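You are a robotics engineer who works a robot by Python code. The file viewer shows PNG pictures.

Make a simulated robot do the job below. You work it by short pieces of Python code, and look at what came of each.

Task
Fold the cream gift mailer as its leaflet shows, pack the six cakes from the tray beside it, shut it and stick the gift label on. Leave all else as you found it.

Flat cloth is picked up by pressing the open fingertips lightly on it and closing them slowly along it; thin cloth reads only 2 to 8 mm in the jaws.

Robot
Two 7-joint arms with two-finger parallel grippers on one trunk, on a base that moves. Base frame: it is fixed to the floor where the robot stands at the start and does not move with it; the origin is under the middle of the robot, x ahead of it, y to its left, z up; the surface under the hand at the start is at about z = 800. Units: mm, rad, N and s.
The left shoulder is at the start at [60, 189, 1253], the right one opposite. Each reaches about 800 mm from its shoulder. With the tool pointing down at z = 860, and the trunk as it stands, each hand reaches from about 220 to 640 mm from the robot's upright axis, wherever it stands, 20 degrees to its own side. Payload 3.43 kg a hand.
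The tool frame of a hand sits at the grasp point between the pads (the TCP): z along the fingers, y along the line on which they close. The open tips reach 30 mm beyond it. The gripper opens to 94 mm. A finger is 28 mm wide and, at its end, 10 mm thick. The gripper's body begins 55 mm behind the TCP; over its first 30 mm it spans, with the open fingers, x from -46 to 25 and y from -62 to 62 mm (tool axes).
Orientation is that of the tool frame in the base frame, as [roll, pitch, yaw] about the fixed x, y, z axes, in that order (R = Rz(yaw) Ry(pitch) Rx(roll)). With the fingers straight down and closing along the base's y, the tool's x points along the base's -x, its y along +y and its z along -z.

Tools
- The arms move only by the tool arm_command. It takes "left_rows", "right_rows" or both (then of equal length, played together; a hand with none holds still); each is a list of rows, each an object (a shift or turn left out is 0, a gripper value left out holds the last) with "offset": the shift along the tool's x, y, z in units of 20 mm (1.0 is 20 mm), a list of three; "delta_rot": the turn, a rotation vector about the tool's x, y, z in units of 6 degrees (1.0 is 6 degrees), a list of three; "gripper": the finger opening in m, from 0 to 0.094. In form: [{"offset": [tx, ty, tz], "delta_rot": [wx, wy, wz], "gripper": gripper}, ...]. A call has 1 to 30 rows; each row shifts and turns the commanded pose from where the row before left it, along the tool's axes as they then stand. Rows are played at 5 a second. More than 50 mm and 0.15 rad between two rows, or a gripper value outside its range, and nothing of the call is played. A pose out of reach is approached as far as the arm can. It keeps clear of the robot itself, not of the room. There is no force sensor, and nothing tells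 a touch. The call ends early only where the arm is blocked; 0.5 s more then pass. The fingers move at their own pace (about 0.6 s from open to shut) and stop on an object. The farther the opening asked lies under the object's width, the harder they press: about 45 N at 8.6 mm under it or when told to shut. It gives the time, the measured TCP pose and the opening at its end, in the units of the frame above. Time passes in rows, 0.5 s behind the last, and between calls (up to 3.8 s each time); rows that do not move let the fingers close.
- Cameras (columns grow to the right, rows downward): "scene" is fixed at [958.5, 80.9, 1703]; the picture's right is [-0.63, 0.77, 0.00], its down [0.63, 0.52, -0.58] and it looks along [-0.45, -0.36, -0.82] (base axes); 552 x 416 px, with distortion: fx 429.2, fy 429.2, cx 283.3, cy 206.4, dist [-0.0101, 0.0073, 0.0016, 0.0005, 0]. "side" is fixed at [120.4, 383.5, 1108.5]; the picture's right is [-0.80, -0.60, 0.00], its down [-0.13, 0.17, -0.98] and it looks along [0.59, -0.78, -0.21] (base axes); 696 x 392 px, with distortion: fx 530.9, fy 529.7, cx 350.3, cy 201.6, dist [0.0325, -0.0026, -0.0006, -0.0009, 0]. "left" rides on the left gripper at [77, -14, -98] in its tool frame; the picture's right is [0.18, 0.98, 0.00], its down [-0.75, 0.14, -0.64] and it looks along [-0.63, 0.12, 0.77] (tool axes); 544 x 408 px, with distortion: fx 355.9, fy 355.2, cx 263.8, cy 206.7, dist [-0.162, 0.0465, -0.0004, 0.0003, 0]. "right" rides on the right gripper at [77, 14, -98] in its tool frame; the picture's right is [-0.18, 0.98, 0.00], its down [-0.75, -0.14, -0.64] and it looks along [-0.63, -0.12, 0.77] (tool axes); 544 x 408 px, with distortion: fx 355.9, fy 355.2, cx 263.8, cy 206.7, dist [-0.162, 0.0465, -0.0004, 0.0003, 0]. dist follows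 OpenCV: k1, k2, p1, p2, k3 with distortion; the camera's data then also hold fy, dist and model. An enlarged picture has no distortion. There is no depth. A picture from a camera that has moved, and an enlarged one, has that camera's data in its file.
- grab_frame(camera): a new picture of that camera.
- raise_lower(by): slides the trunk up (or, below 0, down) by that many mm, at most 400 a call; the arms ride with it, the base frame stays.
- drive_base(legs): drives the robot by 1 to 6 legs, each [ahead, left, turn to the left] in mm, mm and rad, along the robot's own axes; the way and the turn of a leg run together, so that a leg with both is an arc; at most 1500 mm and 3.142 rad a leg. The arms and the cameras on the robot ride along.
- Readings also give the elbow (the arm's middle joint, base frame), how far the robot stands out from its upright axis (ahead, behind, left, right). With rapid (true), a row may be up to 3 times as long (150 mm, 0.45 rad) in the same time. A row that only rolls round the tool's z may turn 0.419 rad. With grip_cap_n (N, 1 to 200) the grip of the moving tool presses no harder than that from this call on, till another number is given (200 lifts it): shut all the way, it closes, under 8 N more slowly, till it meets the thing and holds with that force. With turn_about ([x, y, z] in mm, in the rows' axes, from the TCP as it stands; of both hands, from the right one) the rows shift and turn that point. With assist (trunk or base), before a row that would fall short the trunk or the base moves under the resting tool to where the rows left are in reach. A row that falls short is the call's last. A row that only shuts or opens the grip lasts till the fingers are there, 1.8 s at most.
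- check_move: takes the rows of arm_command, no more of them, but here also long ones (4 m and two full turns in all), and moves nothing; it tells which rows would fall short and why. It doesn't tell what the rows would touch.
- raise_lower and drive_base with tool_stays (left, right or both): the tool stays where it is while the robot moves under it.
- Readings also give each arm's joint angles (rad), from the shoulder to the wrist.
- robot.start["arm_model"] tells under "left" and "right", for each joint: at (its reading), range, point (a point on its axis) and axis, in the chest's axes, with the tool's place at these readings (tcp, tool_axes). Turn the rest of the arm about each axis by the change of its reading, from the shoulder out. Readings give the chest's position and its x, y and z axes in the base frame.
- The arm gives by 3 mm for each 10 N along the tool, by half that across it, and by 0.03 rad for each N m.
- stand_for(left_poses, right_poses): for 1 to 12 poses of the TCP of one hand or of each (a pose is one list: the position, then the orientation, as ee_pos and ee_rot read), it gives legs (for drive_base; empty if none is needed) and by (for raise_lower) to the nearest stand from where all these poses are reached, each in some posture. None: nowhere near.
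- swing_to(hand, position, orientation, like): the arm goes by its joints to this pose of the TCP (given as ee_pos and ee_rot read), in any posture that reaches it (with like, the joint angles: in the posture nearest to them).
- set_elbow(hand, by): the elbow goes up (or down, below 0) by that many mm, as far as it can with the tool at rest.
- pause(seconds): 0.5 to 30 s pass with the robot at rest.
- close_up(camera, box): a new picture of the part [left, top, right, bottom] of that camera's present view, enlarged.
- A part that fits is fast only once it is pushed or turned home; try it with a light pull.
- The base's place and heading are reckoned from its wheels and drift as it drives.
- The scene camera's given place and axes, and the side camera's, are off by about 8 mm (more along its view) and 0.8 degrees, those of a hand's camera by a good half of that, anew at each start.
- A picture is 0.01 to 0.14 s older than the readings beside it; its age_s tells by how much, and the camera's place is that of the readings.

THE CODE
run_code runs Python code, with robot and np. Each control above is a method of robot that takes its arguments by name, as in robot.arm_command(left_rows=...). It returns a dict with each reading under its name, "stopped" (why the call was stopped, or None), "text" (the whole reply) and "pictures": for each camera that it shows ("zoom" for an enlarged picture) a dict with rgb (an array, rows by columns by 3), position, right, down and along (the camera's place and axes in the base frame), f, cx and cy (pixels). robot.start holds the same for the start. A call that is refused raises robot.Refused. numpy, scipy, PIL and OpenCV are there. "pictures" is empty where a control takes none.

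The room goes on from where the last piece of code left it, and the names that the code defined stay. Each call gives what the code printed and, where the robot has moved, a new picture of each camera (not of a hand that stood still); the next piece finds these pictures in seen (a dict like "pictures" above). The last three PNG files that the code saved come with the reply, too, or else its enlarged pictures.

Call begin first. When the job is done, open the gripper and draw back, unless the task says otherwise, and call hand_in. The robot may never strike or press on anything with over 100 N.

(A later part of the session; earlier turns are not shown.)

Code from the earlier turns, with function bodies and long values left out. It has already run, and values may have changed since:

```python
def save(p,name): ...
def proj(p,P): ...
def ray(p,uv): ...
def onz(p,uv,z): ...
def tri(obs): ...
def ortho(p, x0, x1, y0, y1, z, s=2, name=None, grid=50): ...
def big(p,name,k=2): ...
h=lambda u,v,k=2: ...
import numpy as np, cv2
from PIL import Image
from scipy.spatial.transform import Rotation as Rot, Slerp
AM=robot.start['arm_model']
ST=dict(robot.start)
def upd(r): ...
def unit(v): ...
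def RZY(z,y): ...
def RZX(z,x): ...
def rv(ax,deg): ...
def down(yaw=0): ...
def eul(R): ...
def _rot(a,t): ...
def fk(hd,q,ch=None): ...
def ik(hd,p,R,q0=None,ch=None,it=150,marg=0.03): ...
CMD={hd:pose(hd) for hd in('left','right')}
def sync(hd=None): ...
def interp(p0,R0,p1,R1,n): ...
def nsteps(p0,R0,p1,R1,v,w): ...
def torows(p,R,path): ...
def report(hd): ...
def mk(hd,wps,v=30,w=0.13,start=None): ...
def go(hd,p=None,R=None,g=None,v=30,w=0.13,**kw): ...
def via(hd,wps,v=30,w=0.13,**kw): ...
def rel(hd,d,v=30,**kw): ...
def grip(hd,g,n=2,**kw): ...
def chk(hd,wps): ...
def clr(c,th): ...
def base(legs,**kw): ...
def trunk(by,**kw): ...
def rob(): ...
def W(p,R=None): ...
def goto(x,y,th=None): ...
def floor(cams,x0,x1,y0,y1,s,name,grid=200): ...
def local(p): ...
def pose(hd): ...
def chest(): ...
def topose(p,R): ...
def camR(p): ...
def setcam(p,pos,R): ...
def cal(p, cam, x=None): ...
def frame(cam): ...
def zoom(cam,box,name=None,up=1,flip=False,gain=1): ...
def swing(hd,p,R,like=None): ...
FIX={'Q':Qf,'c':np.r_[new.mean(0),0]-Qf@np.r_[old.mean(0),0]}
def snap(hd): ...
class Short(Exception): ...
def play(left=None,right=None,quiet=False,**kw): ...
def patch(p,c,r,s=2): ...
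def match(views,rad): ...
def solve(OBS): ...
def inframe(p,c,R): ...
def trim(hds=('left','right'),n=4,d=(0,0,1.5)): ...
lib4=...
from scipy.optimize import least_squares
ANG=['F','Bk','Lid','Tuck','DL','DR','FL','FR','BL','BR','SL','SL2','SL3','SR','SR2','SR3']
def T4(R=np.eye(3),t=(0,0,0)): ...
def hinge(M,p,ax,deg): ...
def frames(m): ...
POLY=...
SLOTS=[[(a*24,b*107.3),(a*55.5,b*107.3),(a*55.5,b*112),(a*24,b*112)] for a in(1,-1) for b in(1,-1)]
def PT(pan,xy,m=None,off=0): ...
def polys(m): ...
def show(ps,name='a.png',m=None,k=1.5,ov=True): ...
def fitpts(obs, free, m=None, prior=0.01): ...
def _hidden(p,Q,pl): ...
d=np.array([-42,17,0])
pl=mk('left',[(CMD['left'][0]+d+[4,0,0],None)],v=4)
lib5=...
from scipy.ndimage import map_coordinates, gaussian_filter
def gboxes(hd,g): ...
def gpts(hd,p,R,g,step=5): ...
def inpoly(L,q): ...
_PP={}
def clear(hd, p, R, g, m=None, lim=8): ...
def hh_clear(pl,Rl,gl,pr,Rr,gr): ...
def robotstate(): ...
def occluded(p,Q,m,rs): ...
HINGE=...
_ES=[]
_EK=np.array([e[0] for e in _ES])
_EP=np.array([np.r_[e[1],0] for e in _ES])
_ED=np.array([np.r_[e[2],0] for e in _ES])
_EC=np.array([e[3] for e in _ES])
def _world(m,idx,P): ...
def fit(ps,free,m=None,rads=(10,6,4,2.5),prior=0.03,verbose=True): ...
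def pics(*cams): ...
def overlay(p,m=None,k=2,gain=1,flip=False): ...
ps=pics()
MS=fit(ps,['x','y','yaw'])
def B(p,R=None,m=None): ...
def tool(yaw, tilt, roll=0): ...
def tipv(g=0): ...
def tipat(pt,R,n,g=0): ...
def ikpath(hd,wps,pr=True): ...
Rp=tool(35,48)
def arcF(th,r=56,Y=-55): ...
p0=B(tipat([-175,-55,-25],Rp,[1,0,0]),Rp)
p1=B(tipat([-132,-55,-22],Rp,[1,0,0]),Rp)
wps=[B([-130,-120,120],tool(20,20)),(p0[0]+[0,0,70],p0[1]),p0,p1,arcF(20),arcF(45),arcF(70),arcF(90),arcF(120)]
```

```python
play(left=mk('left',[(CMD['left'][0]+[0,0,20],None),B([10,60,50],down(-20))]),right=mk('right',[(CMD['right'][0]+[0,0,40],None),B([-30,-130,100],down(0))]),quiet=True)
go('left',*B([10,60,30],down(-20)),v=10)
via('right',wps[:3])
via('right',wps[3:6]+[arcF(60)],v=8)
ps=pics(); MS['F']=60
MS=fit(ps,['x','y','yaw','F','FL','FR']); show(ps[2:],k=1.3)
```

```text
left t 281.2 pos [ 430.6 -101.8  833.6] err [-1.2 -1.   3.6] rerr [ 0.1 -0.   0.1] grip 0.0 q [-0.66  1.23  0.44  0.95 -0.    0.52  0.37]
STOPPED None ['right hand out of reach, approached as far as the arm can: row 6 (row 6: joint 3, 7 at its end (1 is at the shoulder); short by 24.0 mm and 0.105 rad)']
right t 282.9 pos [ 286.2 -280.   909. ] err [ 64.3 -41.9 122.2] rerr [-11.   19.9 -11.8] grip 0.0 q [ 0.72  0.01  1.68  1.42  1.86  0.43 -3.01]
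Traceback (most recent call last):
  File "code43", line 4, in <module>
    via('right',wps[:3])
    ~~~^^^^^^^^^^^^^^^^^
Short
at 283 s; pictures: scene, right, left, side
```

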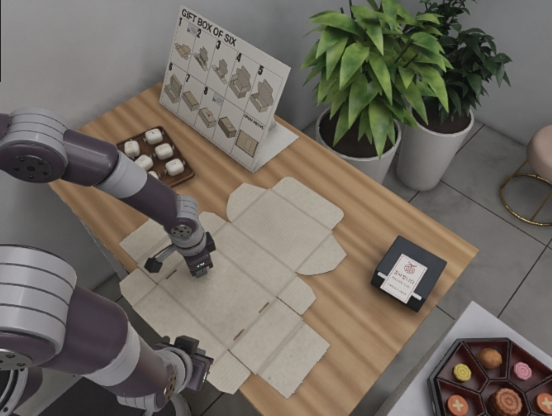

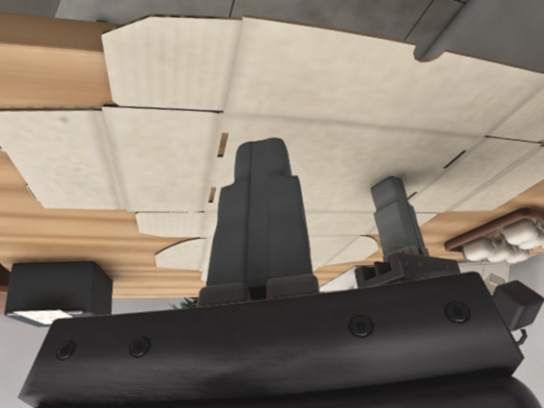

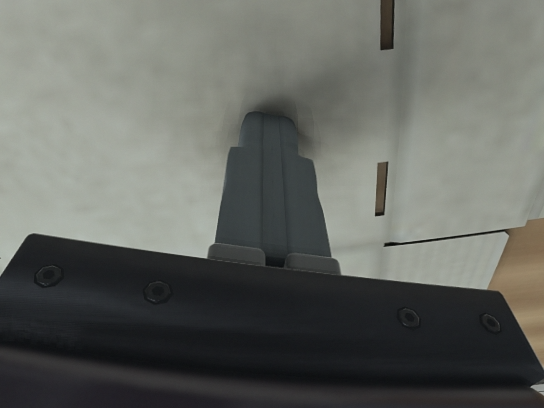

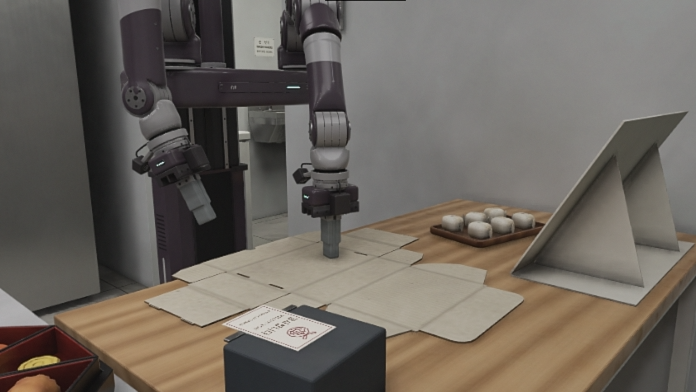

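```python
_play=play
def play(left=None,right=None,quiet=False,check=True,**kw):
    paths={k:v for k,v in(('left',left),('right',right)) if v}
    n=max(len(v) for v in paths.values())
    for k in paths: paths[k]=list(paths[k])+[paths[k][-1][:2]]*(n-len(paths[k]))
    for i in range(0,n,30):
        seg={k:v[i:i+30] for k,v in paths.items()}
        if check:
            t=robot.check_move(**{k+'_rows':torows(*CMD[k],v) for k,v in seg.items()})['text']
            if 'every row is in reach' not in t or 'short' in t:
                print('NOT PLAYED (from row %d):'%i,t); raise Short()
        _play(quiet=quiet or i+30<n,**seg,**kw)
    return True
q,e1,e2=ik('right',wps[1][0]+[0,-40,60],wps[1][1],[1.27,0.9,1.15,1.6,-1.44,-0.77,-0.7]); print(q,e1,e2)
swing('right',wps[1][0]+[0,-40,60],wps[1][1],like=q)
trim('right')
via('right',wps[1:3])
via('right',wps[3:6]+[arcF(60)],v=8)
ps=pics(); MS['F']=60
MS=fit(ps,['x','y','yaw','F','FL','FR']); show(ps[2:],k=1.3)
```

```text
[ 1.329  0.72   1.006  1.799 -1.616 -0.745 -0.528] 0.000418655632669032 6.77241462480714e-05
right t 286.8 pos [ 220.4 -277.7  917.6] err [-1.5  0.4  0.8] rerr [0.1 0.1 0.1] grip 0.0 q [ 1.34  0.75  0.98  1.8  -1.61 -0.74 -0.55]
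right trim [-0.67 -0.39  0.17] [0.08 0.12 0.1 ] sd [0.86 0.46 1.02]
right t 290.5 pos [ 223.3 -237.4  786.6] err [ 1.4  0.8 -0.2] rerr [0.1 0.1 0.1] grip 0.0 q [ 1.27  1.25  1.06  1.32 -1.46 -0.78 -0.68]
right t 294.5 pos [ 289.5 -236.6  862.1] err [-2.  -2.1  1.4] rerr [-0.   0.3 -0. ] grip 0.0 q [ 0.88  0.92  1.08  1.56 -1.2  -0.92 -0.54]
x=427.7 y=-161.1 yaw=4.3 F=55.1 FL=-2.2 FR=2.3 | n [47, 142, 521, 662] med 0.3
at 295 s; pictures: scene, right, side, a.png
```

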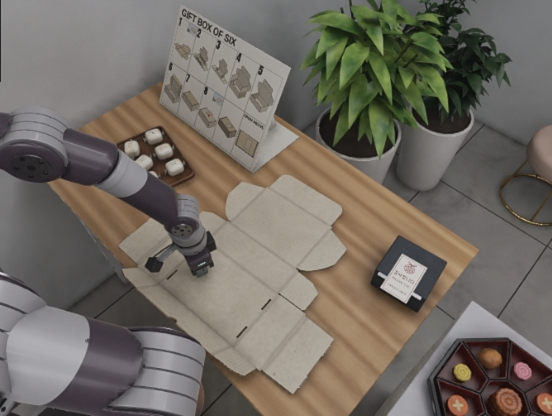

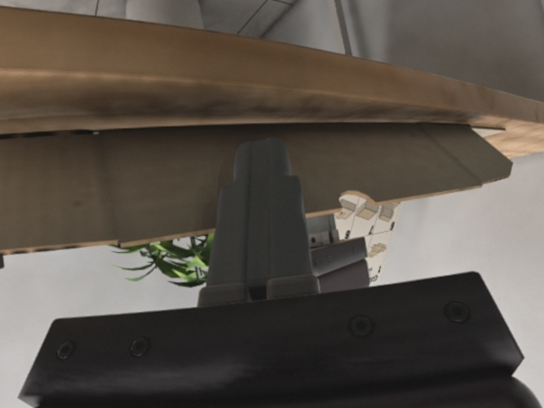

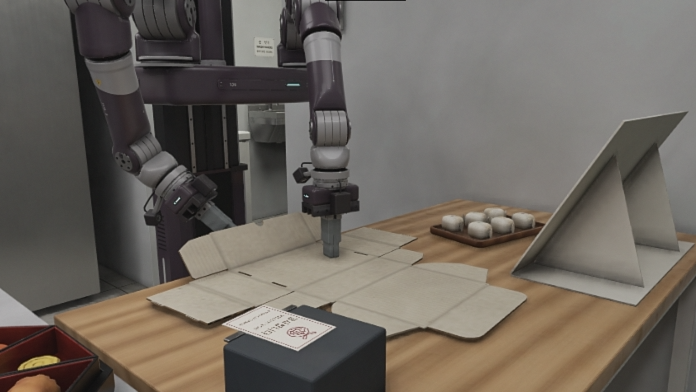

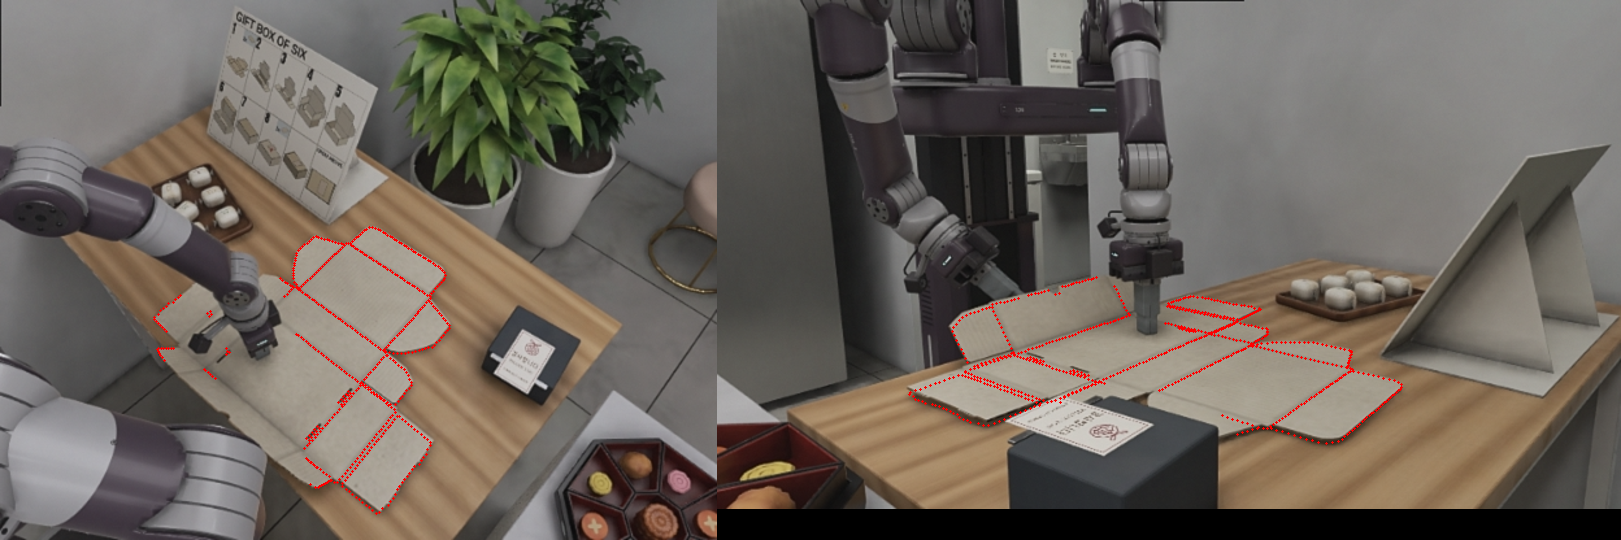

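```python
POSE=['x','y','yaw']; P6=POSE+['z','roll','pitch']
m=fit(ps,P6+['F','SR','Bk'])
via('right',[arcF(25),arcF(5)],v=10,quiet=True)
def scanfit(ps,key,vals,free,m=None):
    m=dict(m or MS); best=[]
    for v in vals:
        mm={**m,key:v}; sc=0
        F=frames(mm)
        for p in ps:
            if 'g' not in p: p['g']=gaussian_filter(np.log(p['rgb'].astype(float)+15),(0.7,0.7,0))
            if 'gm' not in p:
                p['gx']=np.gradient(p['g'],axis=1); p['gy']=np.gradient(p['g'],axis=0); p['gm']=1
            idx=np.where(np.isin(_EK,[key]+KIDS.get(key,[]))&~_EC)[0]; Q=_world(mm,idx,_EP); Q2=_world(mm,idx,_EP+_ED)
            d=Q-p['position']; z=d@p['along']; uv=proj(p,Q); H,Wd=p['rgb'].shape[:2]
            ok=(z>20)&(np.linalg.norm(d,axis=1)<z*1.6)&(uv[:,0]>4)&(uv[:,0]<Wd-4)&(uv[:,1]>4)&(uv[:,1]<H-4)&~occluded(p,Q,mm,p['rs'])
            if not ok.any(): continue
            t=(proj(p,Q2)-uv)[ok]; t/=np.linalg.norm(t,axis=1)[:,None]+1e-9; n=np.c_[-t[:,1],t[:,0]]; G=0
            for s in(-1.5,0,1.5):
                Y=np.clip(np.round(uv[ok]+n*s).astype(int),0,[Wd-1,H-1]); G=np.maximum(G,np.linalg.norm(p['gx'][Y[:,1],Y[:,0]]*n[:,:1]+p['gy'][Y[:,1],Y[:,0]]*n[:,1:],axis=1))
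            sc+=(np.minimum(G,0.15)-0.04).sum()
        best.append((round(sc,1),v))
    best.sort(reverse=True); m[key]=float(best[0][1])
    return fit(ps,free,m,rads=(5,3,2.5)) if free else m
KIDS={'F':['FL','FR'],'Bk':['BL','BR','Lid','DL','DR','Tuck'],'Lid':['DL','DR','Tuck'],'SL':['SL2','SL3'],'SR':['SR2','SR3'],'SL2':['SL3'],'SR2':['SR3']}
ps=pics(); MS=scanfit(ps,'F',range(0,70,3),POSE+['F'])
via('right',[arcF(5,Y=-5)],v=15,quiet=True)
go('left',*B([10,60,28],down(-20)),v=10,quiet=True) if False else rel('left',[0,0,-2],quiet=True)
via('right',[arcF(t,Y=-5) for t in (25,45,60,75,90)],v=8)
ps=pics(); MS=scanfit(ps,'F',range(60,110,3),P6+['F'])
via('right',[arcF(t,Y=-5) for t in (60,40,25)],v=10,quiet=True)
ps=pics(); MS.update(z=801.3,roll=0,pitch=0); MS=scanfit(ps,'F',range(20,100,3),POSE+['F']); show(ps[2:],k=1.3)
```

```text
x=429.2 y=-163.0 yaw=4.7 z=803.9 roll=-0.6 pitch=0.5 F=51.6 SR=1.1 Bk=0.6 | n [50, 146, 524, 688] med 0.24
x=428.9 y=-162.0 yaw=4.7 F=25.1 | n [48, 137, 617, 701] med 0.28
right t 300.6 pos [ 320.6 -187.4  871.4] err [-0.7 -0.2  2.6] rerr [-0.   0.3 -0.1] grip 0.0 q [ 0.57  0.87  1.11  1.58 -0.97 -1.02 -0.48]
x=429.8 y=-162.6 yaw=4.9 z=801.7 roll=-0.1 pitch=-0.0 F=86.3 | n [49, 126, 520, 673] med 0.27
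x=429.6 y=-162.2 yaw=4.9 F=50.3 | n [48, 121, 525, 687] med 0.29
at 302 s; pictures: scene, right, side, a.png
```

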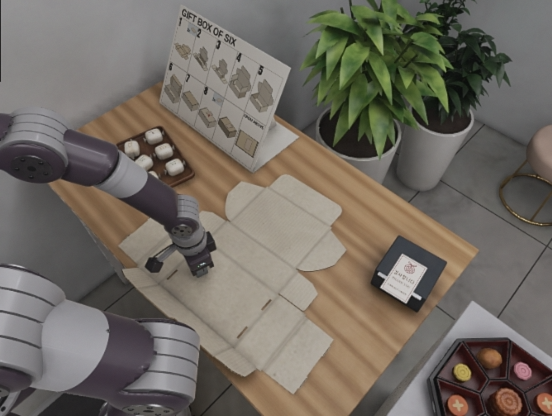

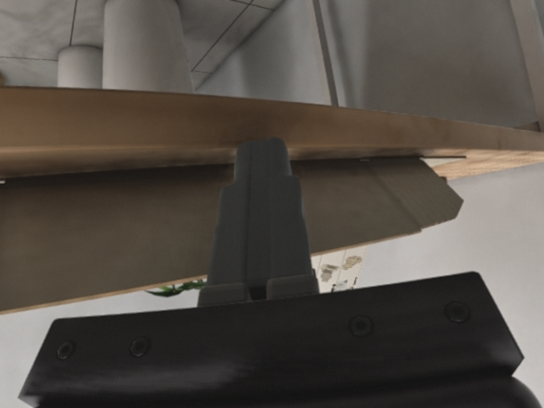

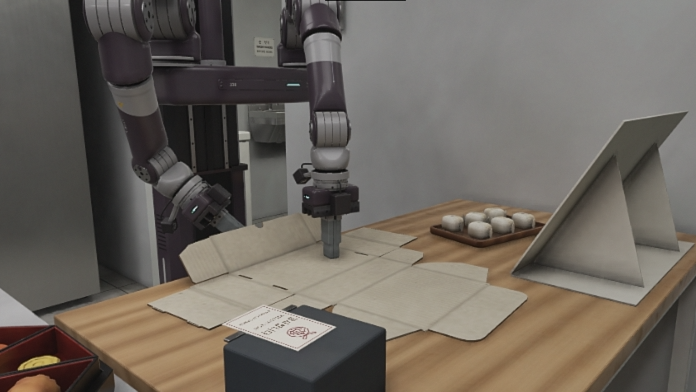

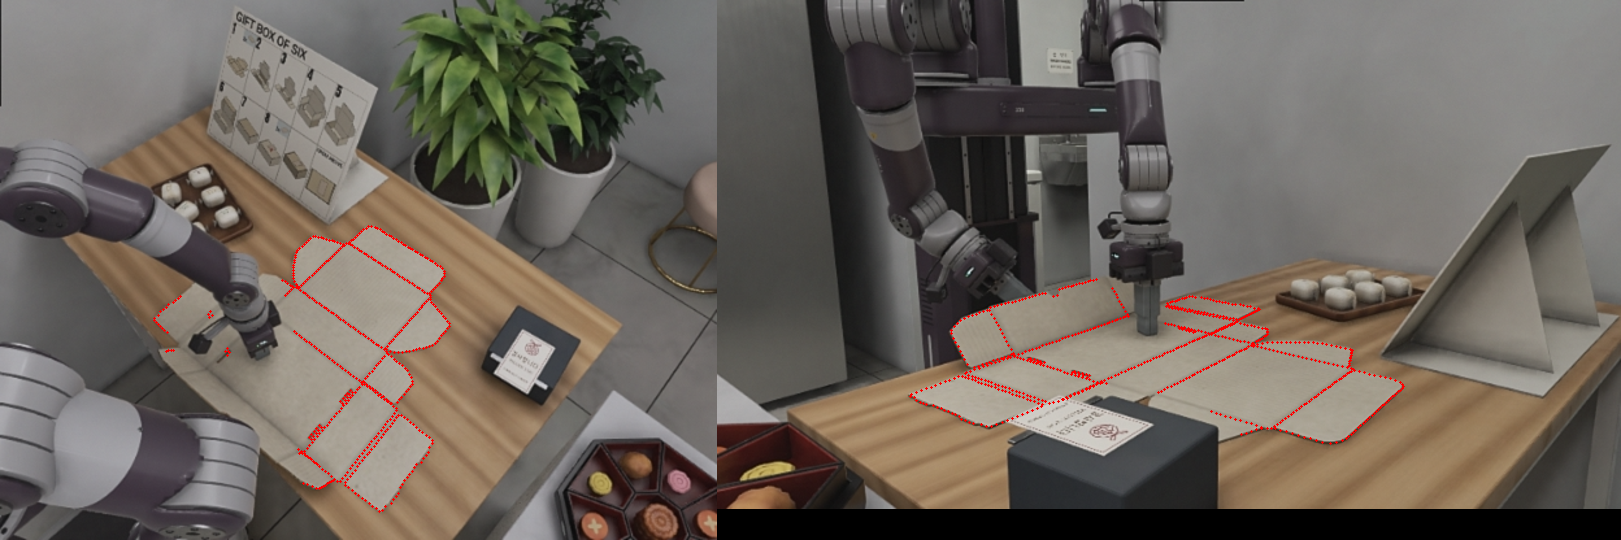

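```python
upd(robot.pause(seconds=10))
ps=pics(); MS=scanfit(ps,'F',range(20,100,3),POSE+['F'])
via('left',[(CMD['left'][0]+[0,0,12],None),B([28,55,40],down(-20)),B([28,55,28],down(-20))],v=10,quiet=True)
for th in(120,135,145): print(th,clear('right',*arcF(th,Y=-15),0,{**MS,'F':th}),clear('left',*pose('left'),0,{**MS,'F':th}),hh_clear(*pose('left'),0,*arcF(th,Y=-15),0))
via('right',[arcF(t,Y=-15) for t in (45,60,75,90,105,122)],v=8)
ps=pics(); MS=scanfit(ps,'F',range(90,140,3),P6+['F'])
via('right',[arcF(t,Y=-15) for t in (100,80,60,45)],v=10,quiet=True)
ps=pics(); MS.update(z=801.3,roll=0,pitch=0); MS=scanfit(ps,'F',range(40,110,3),POSE+['F'])
```

```text
x=429.6 y=-162.2 yaw=4.9 F=50.5 | n [48, 121, 525, 689] med 0.29
120 {'tip+:F': 4.4, 'tip-:F': -0.3} {'tip+:base': -0.3, 'tip-:base': -0.4, 'tip-:table': 1.9} (50.9, np.str_('cam'), 'body')
135 {'tip+:F': 3.7, 'tip-:F': 0.1} {'tip+:base': -0.3, 'tip-:base': -0.4, 'tip-:table': 1.9} (31.0, np.str_('body'), 'tip-')
145 {'tip+:F': 3.0, 'tip-:F': 0.2} {'tip+:base': -0.3, 'tip-:base': -0.4, 'tip-:table': 1.9} (31.1, np.str_('cam'), 'body')
right t 317.1 pos [ 353.5 -194.   863.5] err [-1.1 -0.3  0.1] rerr [-0.1  0.1 -0.3] grip 0.0 q [ 0.51  0.91  1.04  1.52 -0.98 -0.99 -0.37]
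x=430.9 y=-162.9 yaw=5.3 z=802.0 roll=-0.0 pitch=-0.0 F=117.2 | n [43, 124, 481, 669] med 0.26
x=430.8 y=-162.2 yaw=5.3 F=75.7 | n [44, 134, 509, 676] med 0.25
at 319 s; pictures: scene, right, left, side
```

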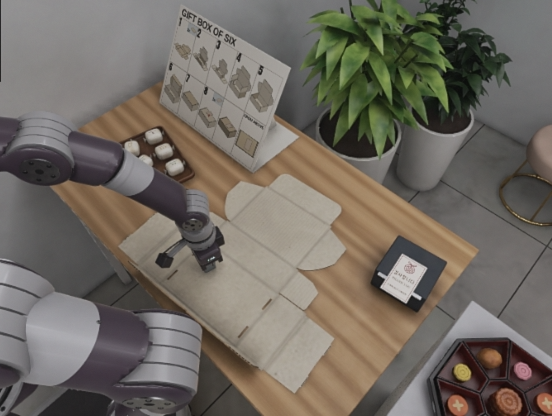

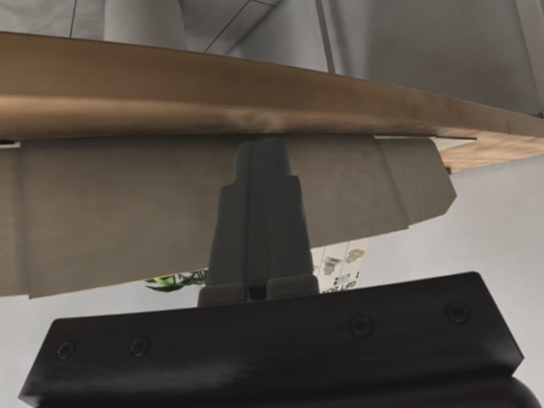

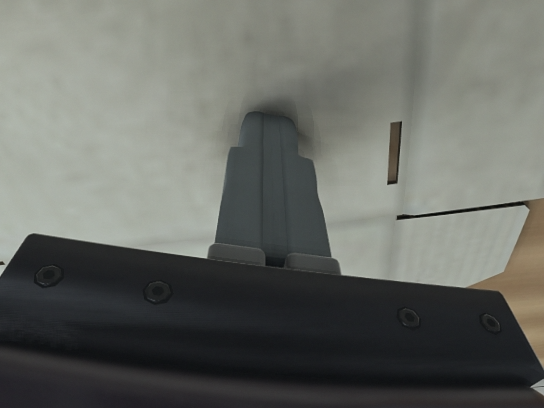

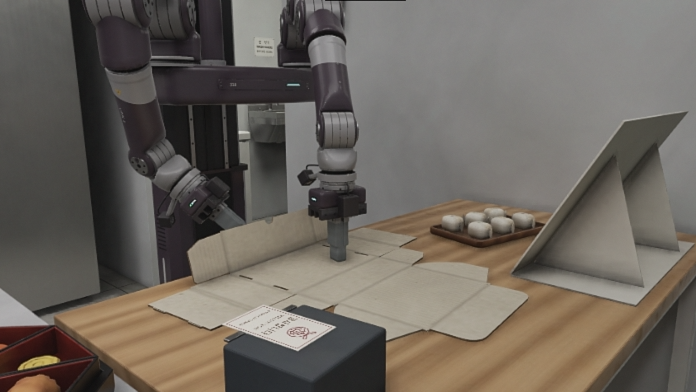

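```python
via('right',[arcF(t,Y=-15) for t in (60,75,90,105,120,135)],v=8)
ps=pics(); MS=scanfit(ps,'F',range(110,150,3),P6+['F'])
via('right',[arcF(t,Y=-15) for t in (115,100,80,60)],v=10,quiet=True)
ps=pics(); MS.update(z=801.3,roll=0,pitch=0); MS=scanfit(ps,'F',range(60,120,3),POSE+['F','FL','FR'])
```

```text
right t 322.6 pos [ 375.3 -183.7  872.8] err [-1.8  0.1  0.9] rerr [-0.1  0.3 -0.3] grip 0.0 q [ 0.42  0.88  1.01  1.53 -0.93 -0.98 -0.3 ]
x=434.2 y=-162.4 yaw=6.4 z=802.0 roll=0.0 pitch=0.0 F=126.7 | n [44, 101, 479, 654] med 0.28
x=434.8 y=-162.1 yaw=6.6 F=85.0 FL=0.5 FR=2.5 | n [45, 140, 491, 656] med 0.26
at 325 s; pictures: scene, right, side
```

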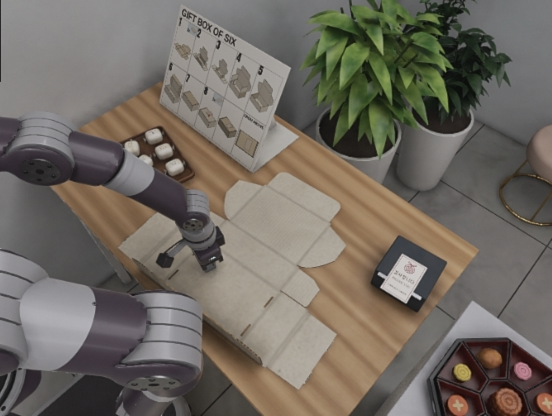

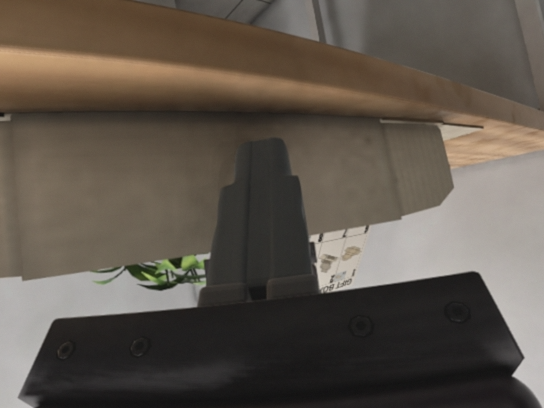

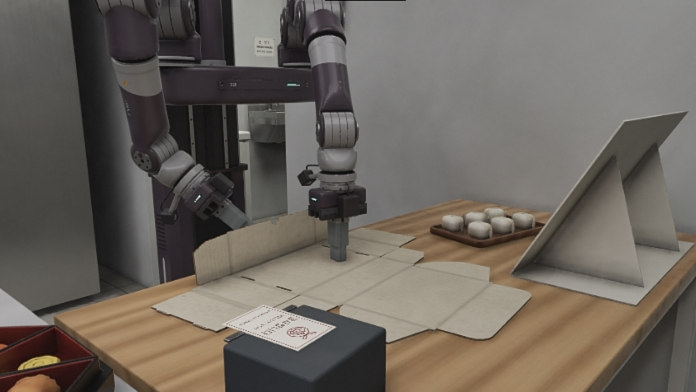

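```python
def drawg(im,p,hd,k,col=(255,255,0)):
    tp,R=pose(hd)
    for n,X,Y,Z in gboxes(hd,ST[hd+'_gripper_width']):
        V=np.array([[x,y,z] for x in X for y in Y for z in Z],float); U=(proj(p,V@R.T+tp)+.5)*k-.5
        for i in range(8):
            for j in range(i):
                if bin(i^j).count('1')==1: cv2.line(im,tuple(U[i].round().astype(int)),tuple(U[j].round().astype(int)),col,1,cv2.LINE_AA)
    return im
via('right',[B([-150,-60,110],tool(30,45))],quiet=True)
via('left',[(CMD['left'][0]+[0,0,130],None),([470,-40,1000],down(-43)),],quiet=True)
sdc=frame('side'); v=unit((pose('left')[0]-sdc['position'])*[1,1,0]); ya=np.degrees(np.arctan2(v[1],v[0])); print(ya)
out=[]
for yaw in (ya-180,ya-90):
    go('left',[470,-40,1010],down(yaw),quiet=True)
    u=proj(sdc,pose('left')[0]+[0,0,70]); z=zoom('side',[u[0]-80,u[1]-80,u[0]+80,u[1]+75])
    tp,R=pose('left')
    # view in the tool's own plane
    Rr=np.stack([-R[:,2],R[:,1] if yaw<ya-100 else R[:,0],np.zeros(3)],1); Rr[:,2]=np.cross(Rr[:,0],Rr[:,1])
    out.append(ortho(inframe(z,tp,Rr),-40,170,-80,125,0,s=3.6,grid=10)); print(Rr.T@(z['position']-tp))
Image.fromarray(np.clip(np.hstack(out)*1.5,0,255).astype(np.uint8)).save('a.png')
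```

```text
129.93245369996566
[ 101.647   -5.633 -967.363]
[ 99.725   3.574 968.019]
at 332 s; pictures: scene, right, left, side, a.png
```

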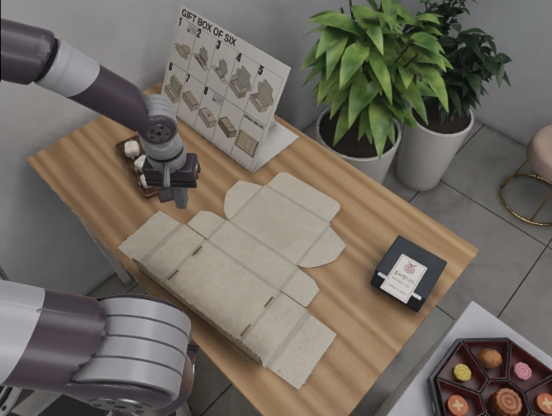

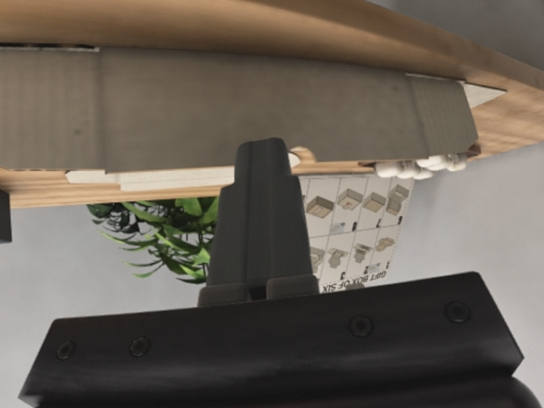

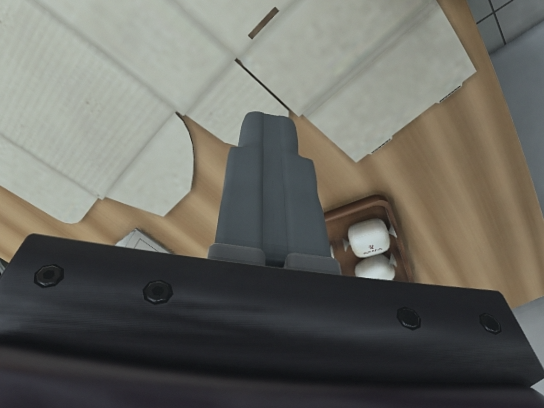

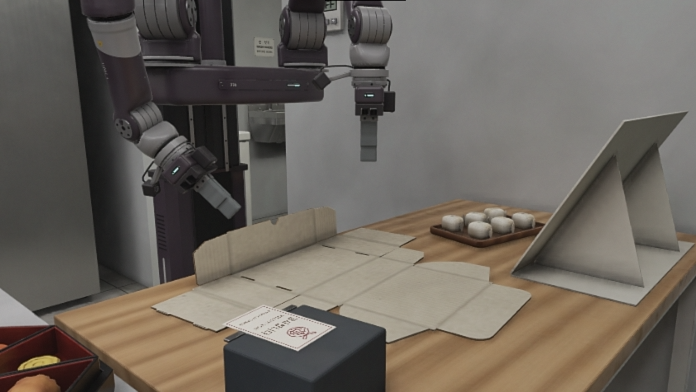

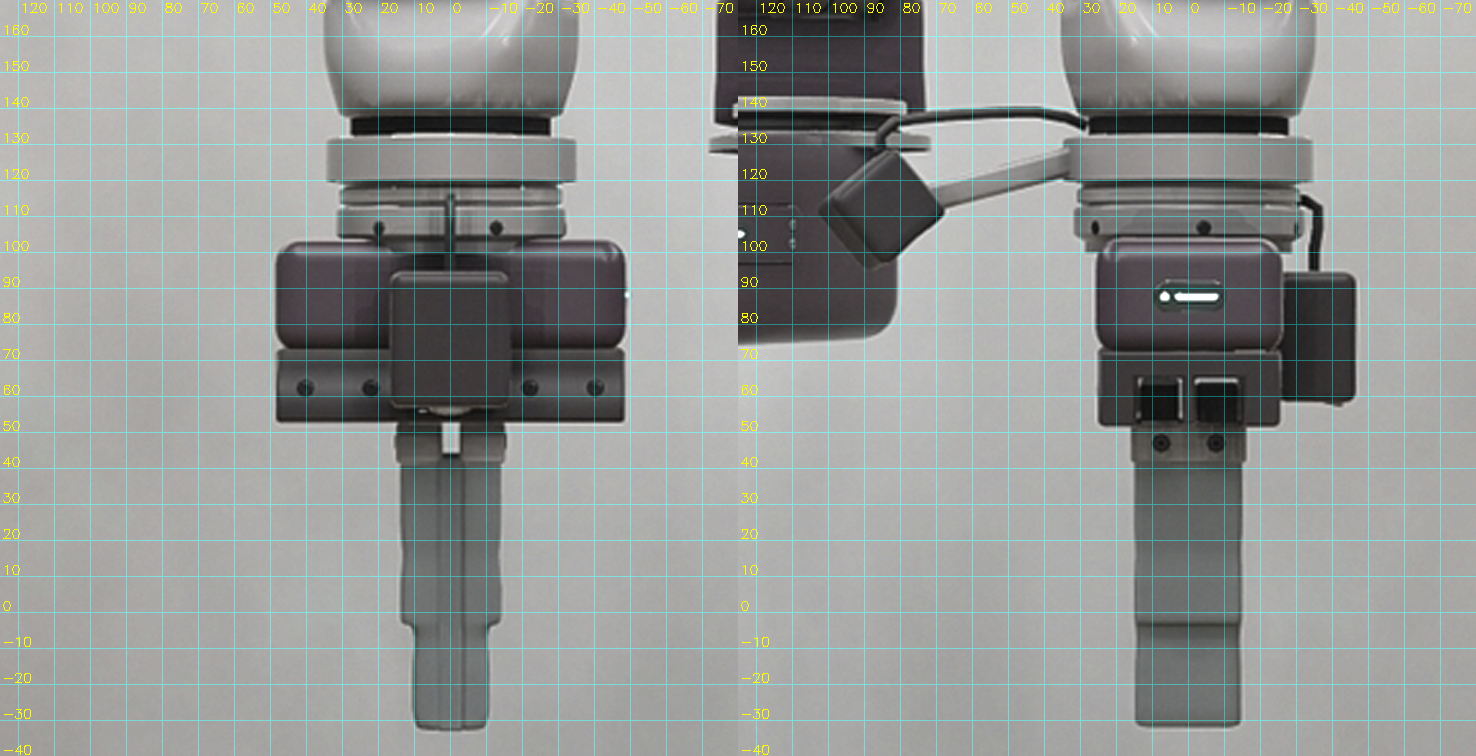

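```python
def gboxes(hd,g):
    s=1 if hd=='right' else -1; a=g/2
    return [('tip+',(-14.3,14.3),(a,a+10),(3,32)),('tip-',(-14.3,14.3),(-a-10,-a),(3,32)),
        ('fin+',(-14.5,14.5),(a,a+14.3),(-53,3)),('fin-',(-14.5,14.5),(-a-14.3,-a),(-53,3)),
        ('body',(-25,25),(-max(a+15,48),max(a+15,48)),(-103,-53)),('pod',(-46,-25),(-17,17),(-95,-56)),('wrist',(-36,36),(-36,36),(-170,-103)),('up',(-45,45),(-45,45),(-245,-170)),
        ('cam',(66,104),(14*s-17,14*s+17),(-130,-94))]
def onpanel(pan,xy,zdir,m=None,flip=False,off=0):
    # pinch pose on a panel: TCP at xy (flat-blank coordinates), fingers along zdir in the panel's plane, tool y along the panel's normal
    M=frames(m or MS)[pan]; z=M[:3,:3]@np.array([zdir[0],zdir[1],0.]); y=M[:3,2]*(-1 if flip else 1)
    return PT(pan,xy,m,off),RZY(z,y)
def withhinge(m,hz,thw,roll=0,hx=None,hy=None):
    # base tilted on its front edge so that the back crease is hz above the table; back wall at world angle thw
    pit=np.degrees(np.arcsin(hz/153)); mm={**m,'roll':roll,'pitch':-pit,'Bk':thw-pit}
    p=PT('base',(76.5,0),mm); tgt=PT('base',(76.5,0),m); 
    mm['x']+=tgt[0]-p[0]; mm['y']+=tgt[1]-p[1]; mm['z']+=801+hz-p[2]; return mm
phi=np.radians(12); zd=(-np.sin(phi),np.cos(phi))
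for yaw,fw,dz in [(-8,0,0),(-8,60,-80),(-12,80,-80),(-12,100,-100),(-20,60,-80)]:
    m0={**MS,'x':400,'y':-135,'yaw':yaw}; c,C=chest(); ch=(np.array([fw,0,1252+dz]),C)
    q=np.array([0.6,1.2,0.8,1.0,-1.2,-1.2,0.]); o=[]
    for hz,thw,roll in [(45,0,-10),(50,30,-3),(40,60,0),(30,90,0),(25,120,0),(22,140,0)]:
        mm=withhinge(m0,hz,thw,roll); p,R=onpanel('Bk',(76.5+50,-136),zd,mm,flip=True)
        q,e1,e2=ik('right',p,R,q,ch); o.append((round(e1),round(e2)))
        if yaw==-12 and fw==80: print(p.round(),R[:,0].round(2),q.round(2),clear('right',p,R,2,mm), fk('right',q,ch)[2][5].round())
    print(yaw,fw,dz,o)
```

```text
-8 0 0 [(52, 2), (41, 2), (19, 1), (0, 0), (16, 3), (34, 17)]
-8 60 -80 [(0, 0), (0, 0), (0, 0), (0, 0), (26, 8), (100, 9)]
[ 488. -293.  869.] [ 1.   -0.05 -0.03] [ 0.73  1.32  0.72  0.5  -2.24 -1.78 -1.08] {'tip+:Bk': -0.0, 'tip-:Bk': -0.0, 'tip+:BR': -0.0, 'tip-:BR': -0.0, 'fin+:BR': -0.0, 'fin-:BR': -0.0, 'body:BR': 3.9} [ 479. -495.  902.]
[ 487. -292.  883.] [0.88 0.04 0.48] [ 0.73  1.25  0.82  0.45 -2.24 -1.81 -1.6 ] {'tip+:Bk': -0.0, 'tip-:Bk': -0.0, 'tip+:BR': -0.0, 'tip-:BR': -0.0, 'fin+:BR': -0.0, 'fin-:BR': -0.0, 'body:BR': 3.9} [ 478. -494.  914.]
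[ 471. -289.  884.] [0.52 0.1  0.85] [ 0.77  1.11  1.03  0.43 -2.24 -1.75 -2.16] {'tip+:Bk': -0.0, 'tip-:Bk': -0.0, 'tip+:BR': -0.0, 'tip-:BR': -0.0, 'fin+:BR': -0.0, 'fin-:BR': -0.0, 'body:BR': 3.9} [ 450. -490.  921.]
[ 447. -284.  881.] [0.04 0.2  0.98] [ 0.83  0.94  1.28  0.42 -2.22 -1.66 -2.73] {'tip+:Bk': -0.0, 'tip-:Bk': 0.0, 'tip+:BR': -0.0, 'tip-:BR': 0.0, 'fin+:BR': -0.0, 'fin-:BR': -0.0, 'body:BR': 3.9} [ 405. -480.  923.]
[ 422. -279.  869.] [-0.44  0.31  0.85] [ 0.86  0.82  1.63  0.06 -2.16 -1.7  -2.97] {'tip+:Bk': -0.0, 'tip-:Bk': -0.0, 'tip+:BR': -0.0, 'tip-:BR': -0.0, 'fin+:BR': -0.0, 'fin-:BR': -0.0, 'body:BR': 3.9} [ 386. -474.  939.]
[ 409. -276.  855.] [-0.69  0.36  0.63] [ 0.82  0.74  1.63  0.06 -2.13 -1.69 -2.97] {'tip+:Bk': -0.0, 'tip-:Bk': -0.0, 'tip+:BR': -0.0, 'tip-:BR': -0.0, 'fin+:BR': -0.0, 'fin-:BR': -0.0, 'body:BR': 3.9, 'body:SR': -0.9, 'pod:SR': 7.5, 'body:SR2': -3.3, 'pod:SR2': 0.9, 'body:SR3': -3.3, 'pod:SR3': 0.7, 'wrist:SR3': 2.7} [ 408. -477.  967.]
-12 80 -80 [(0, 0), (0, 0), (0, 0), (0, 0), (32, 10), (84, 26)]
-12 100 -100 [(0, 0), (0, 0), (0, 0), (0, 0), (36, 10), (89, 26)]
-20 60 -80 [(0, 0), (0, 0), (0, 0), (0, 0), (34, 10), (86, 26)]
at 332 s; pictures: none, as the robot has not moved
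```

```python
def iks(hd,p,R,ch=None,n=24,seed=0):
    rng=np.random.default_rng(seed); lo,hi=np.array(AM[hd]['range']).T; sol=[]
    for i in range(n):
        q0=np.r_[rng.uniform(-.8,.8),rng.uniform(.3,1.2),rng.uniform(.3,1),rng.uniform(.6,1.8),rng.uniform(lo[4:],hi[4:])]
        q,e1,e2=ik(hd,np.array(p,float),R,q0,ch,it=60)
        if e1<1 and e2<0.5 and not any(np.abs(q[4:]-s[4:]).max()<0.8 for s in sol): sol.append(q)
    return sol
for ph,yaw,fw,dz in [(30,-10,80,-80),(30,-20,80,-80),(35,-20,120,-80),(35,-15,140,-60)]:
    phi=np.radians(ph); zd=(-np.sin(phi),np.cos(phi))
    m0={**MS,'x':400,'y':-125,'yaw':yaw}; c,C=chest(); ch=(np.array([fw,0,1252+dz]),C)
    st=[(45,5,-10),(50,30,-3),(40,60,0),(30,90,0),(28,120,0),(28,142,0)]
    P_=[(withhinge(m0,*s),) for s in st]; P_=[(mm,)+onpanel('Bk',(76.5+48,-153),zd,mm) for mm, in P_]
    sols=iks('right',*P_[2][1:],ch); print(ph,yaw,fw,dz,len(sols))
    for s in sols:
        for mm,p,R in P_:
            q,e1,e2=ik('right',p,R,s,ch); print('  ',p.round(),q.round(2),round(e1),round(e2),fk('right',q,ch)[2][5].round(),{k:v for k,v in clear('right',p,R,2,mm).items() if k[:3] not in('tip','fin')})
```

```text
30 -10 80 -80 1
   [ 488. -295.  876.] [ 0.63  1.58  0.3   0.52 -2.45 -1.98  2.03] 0 0 [ 549. -487.  914.] {}
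   [ 487. -295.  883.] [ 0.63  1.34  0.65  0.37 -2.47 -1.9   1.6 ] 0 0 [ 541. -484.  943.] {}
   [ 472. -293.  883.] [ 0.68  0.98  1.03  0.46 -2.45 -1.63  1.04] 0 0 [ 492. -477.  971.] {}
   [ 449. -289.  879.] [ 0.78  0.66  1.39  0.54 -2.33 -1.4   0.45] 0 0 [ 418. -464.  981.] {}
   [ 425. -285.  871.] [ 0.91  0.53  1.63  0.58 -2.15 -1.33 -0.21] 0 0 [ 344. -451.  959.] {'cam:SR3': 7.1}
   [ 412. -282.  859.] [ 1.    0.64  1.61  0.62 -2.04 -1.37 -0.72] 0 0 [ 301. -443.  922.] {'body:SR3': 7.3, 'cam:SR3': -0.9, 'cam:table': 7.6}
30 -20 80 -80 1
   [ 457. -308.  876.] [ 0.75  1.32  0.68  0.51 -2.43 -1.87  1.98] 0 0 [ 484. -508.  914.] {}
   [ 456. -308.  883.] [ 0.75  1.15  0.84  0.53 -2.45 -1.75  1.53] 0 0 [ 477. -503.  943.] {}
   [ 442. -303.  883.] [ 0.8   0.83  1.15  0.63 -2.4  -1.51  0.98] 0 0 [ 430. -488.  971.] {}
   [ 420. -295.  879.] [ 0.89  0.52  1.47  0.73 -2.26 -1.29  0.37] 0 0 [ 359. -462.  981.] {}
   [ 397. -287.  871.] [ 1.03  0.42  1.62  0.85 -2.06 -1.23 -0.35] 0 0 [ 288. -436.  959.] {'cam:SR3': 7.1}
   [ 384. -282.  859.] [ 1.13  0.56  1.63  0.85 -1.96 -1.3  -0.87] 0 0 [ 247. -421.  922.] {'body:SR3': 7.3, 'cam:SR3': -0.9, 'cam:table': 7.6}
35 -20 120 -80 1
   [ 457. -308.  876.] [ 0.78  1.58 -0.11  1.3  -2.57 -1.7   1.8 ] 0 0 [ 501. -505.  914.] {}
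   [ 456. -308.  883.] [ 0.78  1.44 -0.08  1.45 -2.57 -1.52  1.34] 0 0 [ 492. -498.  950.] {}
   [ 442. -303.  883.] [ 0.84  1.23  0.01  1.73 -2.46 -1.19  0.74] 0 0 [ 440. -481.  984.] {}
   [ 420. -295.  879.] [ 0.96  1.08  0.15  1.97 -2.16 -0.93 -0.05] 0 0 [ 362. -453.  997.] {}
   [ 397. -287.  871.] [ 1.15  1.07  0.33  2.02 -1.86 -0.95 -0.93] 0 0 [ 284. -424.  972.] {}
   [ 384. -282.  859.] [ 1.3   1.17  0.45  1.93 -1.84 -1.07 -1.42] 0 0 [ 239. -408.  931.] {'cam:SR3': 5.4}
35 -15 140 -60 1
   [ 473. -302.  876.] [ 0.74  1.67 -0.15  1.23 -2.62 -1.73  1.79] 0 0 [ 534. -494.  914.] {}
   [ 472. -302.  883.] [ 0.74  1.52 -0.12  1.4  -2.62 -1.53  1.33] 0 0 [ 525. -489.  950.] {}
   [ 457. -299.  883.] [ 0.81  1.31 -0.03  1.69 -2.51 -1.19  0.73] 0 0 [ 471. -476.  984.] {}
   [ 434. -293.  879.] [ 0.95  1.17  0.09  1.93 -2.23 -0.93 -0.05] 0 0 [ 391. -455.  997.] {}
   [ 411. -286.  871.] [ 1.14  1.17  0.25  1.99 -1.95 -0.93 -0.9 ] 0 0 [ 311. -433.  972.] {}
   [ 398. -283.  859.] [ 1.29  1.28  0.34  1.9  -1.93 -1.05 -1.38] 0 0 [ 265. -421.  931.] {'cam:SR3': 5.4}
at 332 s; pictures: none, as the robot has not moved
```

```python
def goto(x,y,th=None):
    c,C=chest(); t0=np.arctan2(C[1,0],C[0,0]); Q=rv([0,0,1],np.degrees(t0)); d=Q.T@(np.array([x-c[0],y-c[1],0]))
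    legs=[[float(d[0]),float(d[1]),0.]]
    if th is not None: legs.append([0.,0.,float(np.radians(th)-t0)])
    r=base(legs); print(chest()[0],np.degrees(np.arctan2(chest()[1][1,0],chest()[1][0,0]))); return r
via('right',[([290,-380,1060],tool(45,40))])
go('left',[330,-20,1080],down(-60))
goto(100,0)
trunk(-60)
trim()
grip('left',40,quiet=True)
go('left',[370,-30,1010],down(-84))
ps=pics()
print('hands'); m1=fit(ps[:2],POSE); print('fixed'); m2=fit(ps[2:],POSE+['F'])
```

```text
right t 333.6 pos [ 289.7 -379.3 1061.8] err [-0.3  0.7  1.8] rerr [-0.3 -0.1 -0.2] grip 0.0 q [ 1.12  0.45  0.46  2.   -2.12 -0.8   0.3 ]
left t 336.8 pos [ 329.7  -20.3 1081.7] err [-0.3 -0.3  1.7] rerr [-0.1  0.2 -0.1] grip 0.0 q [-0.65  0.2   0.59  1.8   0.01  0.55 -0.41]
None [627.5, -475.6, 2.916] [627.3, -471.0, 1254.9]
[  98.527    0.689 1254.9  ] -0.040373122454527746
None [627.8, -471.0, 1194.3] [-767.0, 223.0]
left trim [ 0.88 -1.59 -0.7 ] [0. 0. 0.] sd [0.17 0.36 0.67]
right trim [ 0.01 -0.25 -0.3 ] [-0.01  0.05  0.03] sd [0.25 0.64 0.89]
left t 344.4 pos [ 369.   -30.3 1009. ] err [-1.  -0.3 -1. ] rerr [-0.1 -0.  -0.1] grip 40.1 q [-0.8   0.12  0.66  1.92  0.    0.45 -0.66]
hands
x=436.4 y=-163.4 yaw=7.2 | n [237, 519] med 0.33
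fixed
x=434.6 y=-162.0 yaw=6.7 F=82.9 | n [369, 735] med 0.23
at 344 s; pictures: scene, right, left, side
```

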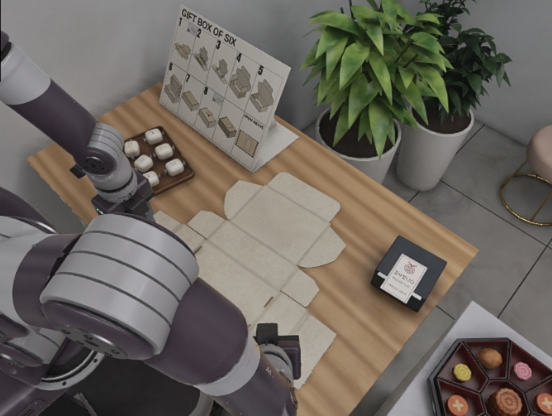

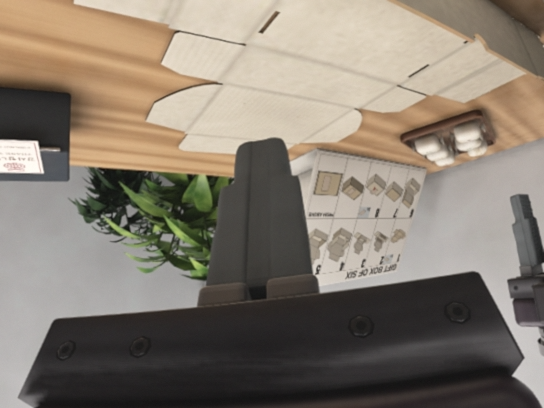

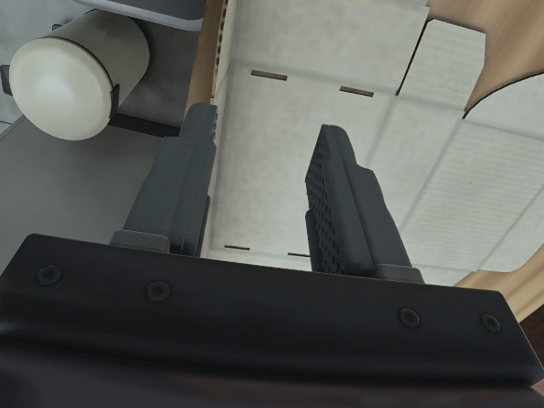

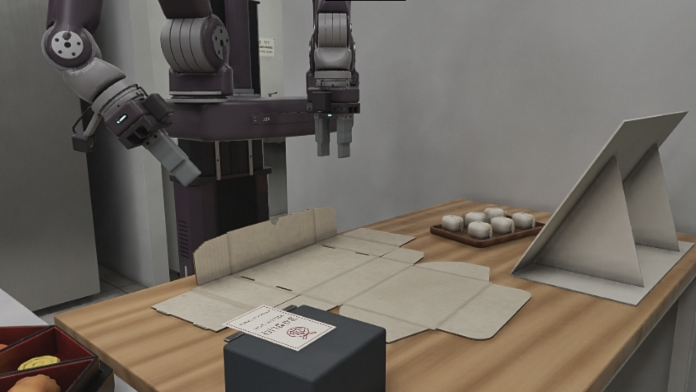

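```python
fit(ps[:1],POSE+['F']); fit(ps[1:2],POSE+['F'])
MS=fit(ps,POSE+['F'])
def fixshift(mh,mf,w=1.0):
    # move the fixed cameras so that their fit mf falls on the hands' fit mh
    Q=rv([0,0,1],w*(mh['yaw']-mf['yaw'])); a=np.array([mf['x'],mf['y'],0]); b=a+w*(np.array([mh['x'],mh['y'],0])-a)
    FIX['c']=Q@(FIX['c']-a)+b; FIX['Q']=Q@FIX['Q']
GF=(-76.5-58,35)
def gF(m,d=0): return onpanel('F',(GF[0]-d,GF[1]),(1,0),m)
p,R=gF(MS); print(p,R[:,0],R[:,1])
if R[1,0]<0:
    gF=lambda m,d=0: onpanel('F',(GF[0]-d,GF[1]),(1,0),m,flip=True)
    p,R=gF(MS); print(p,R[:,0],R[:,1])
via('left',[gF(MS,80),gF(MS,0)],v=20)
grip('left',0,n=3,grip_cap_n=35)
m0={**MS,'x':405.,'y':-125.,'yaw':-20.}
mid={**MS,'x':415.,'y':-150.,'yaw':-8.,'z':803}
via('left',[gF({**MS,'z':803}),gF(mid),gF({**m0,'z':803})],v=8,w=0.04)
ps=pics(); MS=fit(ps,POSE+['F'],m0); show(ps[2:],k=1.3)
```

```text
x=434.6 y=-163.8 yaw=6.6 F=87.2 | n [218] med 0.16
x=436.4 y=-161.5 yaw=7.0 F=85.4 | n [519] med 0.3
x=435.2 y=-162.6 yaw=6.9 F=86.3 | n [235, 525, 368, 733] med 0.28
[ 351.386 -137.427  859.179] [-0.12   0.993  0.   ] [0.991 0.119 0.065]
left t 347.6 pos [ 351.6 -135.9  858.9] err [ 0.2  1.5 -0.3] rerr [ 0.  -0.1  0. ] grip 40.1 q [-1.07  0.68  0.72  1.45 -0.22  0.28 -0.17]
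left t 349.6 pos [ 351.4 -136.2  858.4] err [ 0.   1.3 -0.8] rerr [ 0.  -0.1  0. ] grip 6.9 q [-1.07  0.68  0.72  1.45 -0.23  0.28 -0.16]
left t 352.9 pos [341.8 -64.  860.2] err [ 0.2  0.7 -0.7] rerr [ 0.1 -0.2  0.3] grip 6.9 q [-0.97  0.48  0.92  1.63 -0.53  0.08 -0.42]
x=404.6 y=-124.0 yaw=-19.6 F=83.9 | n [27, 411, 272, 721] med 0.3
at 353 s; pictures: scene, left, side, a.png
```

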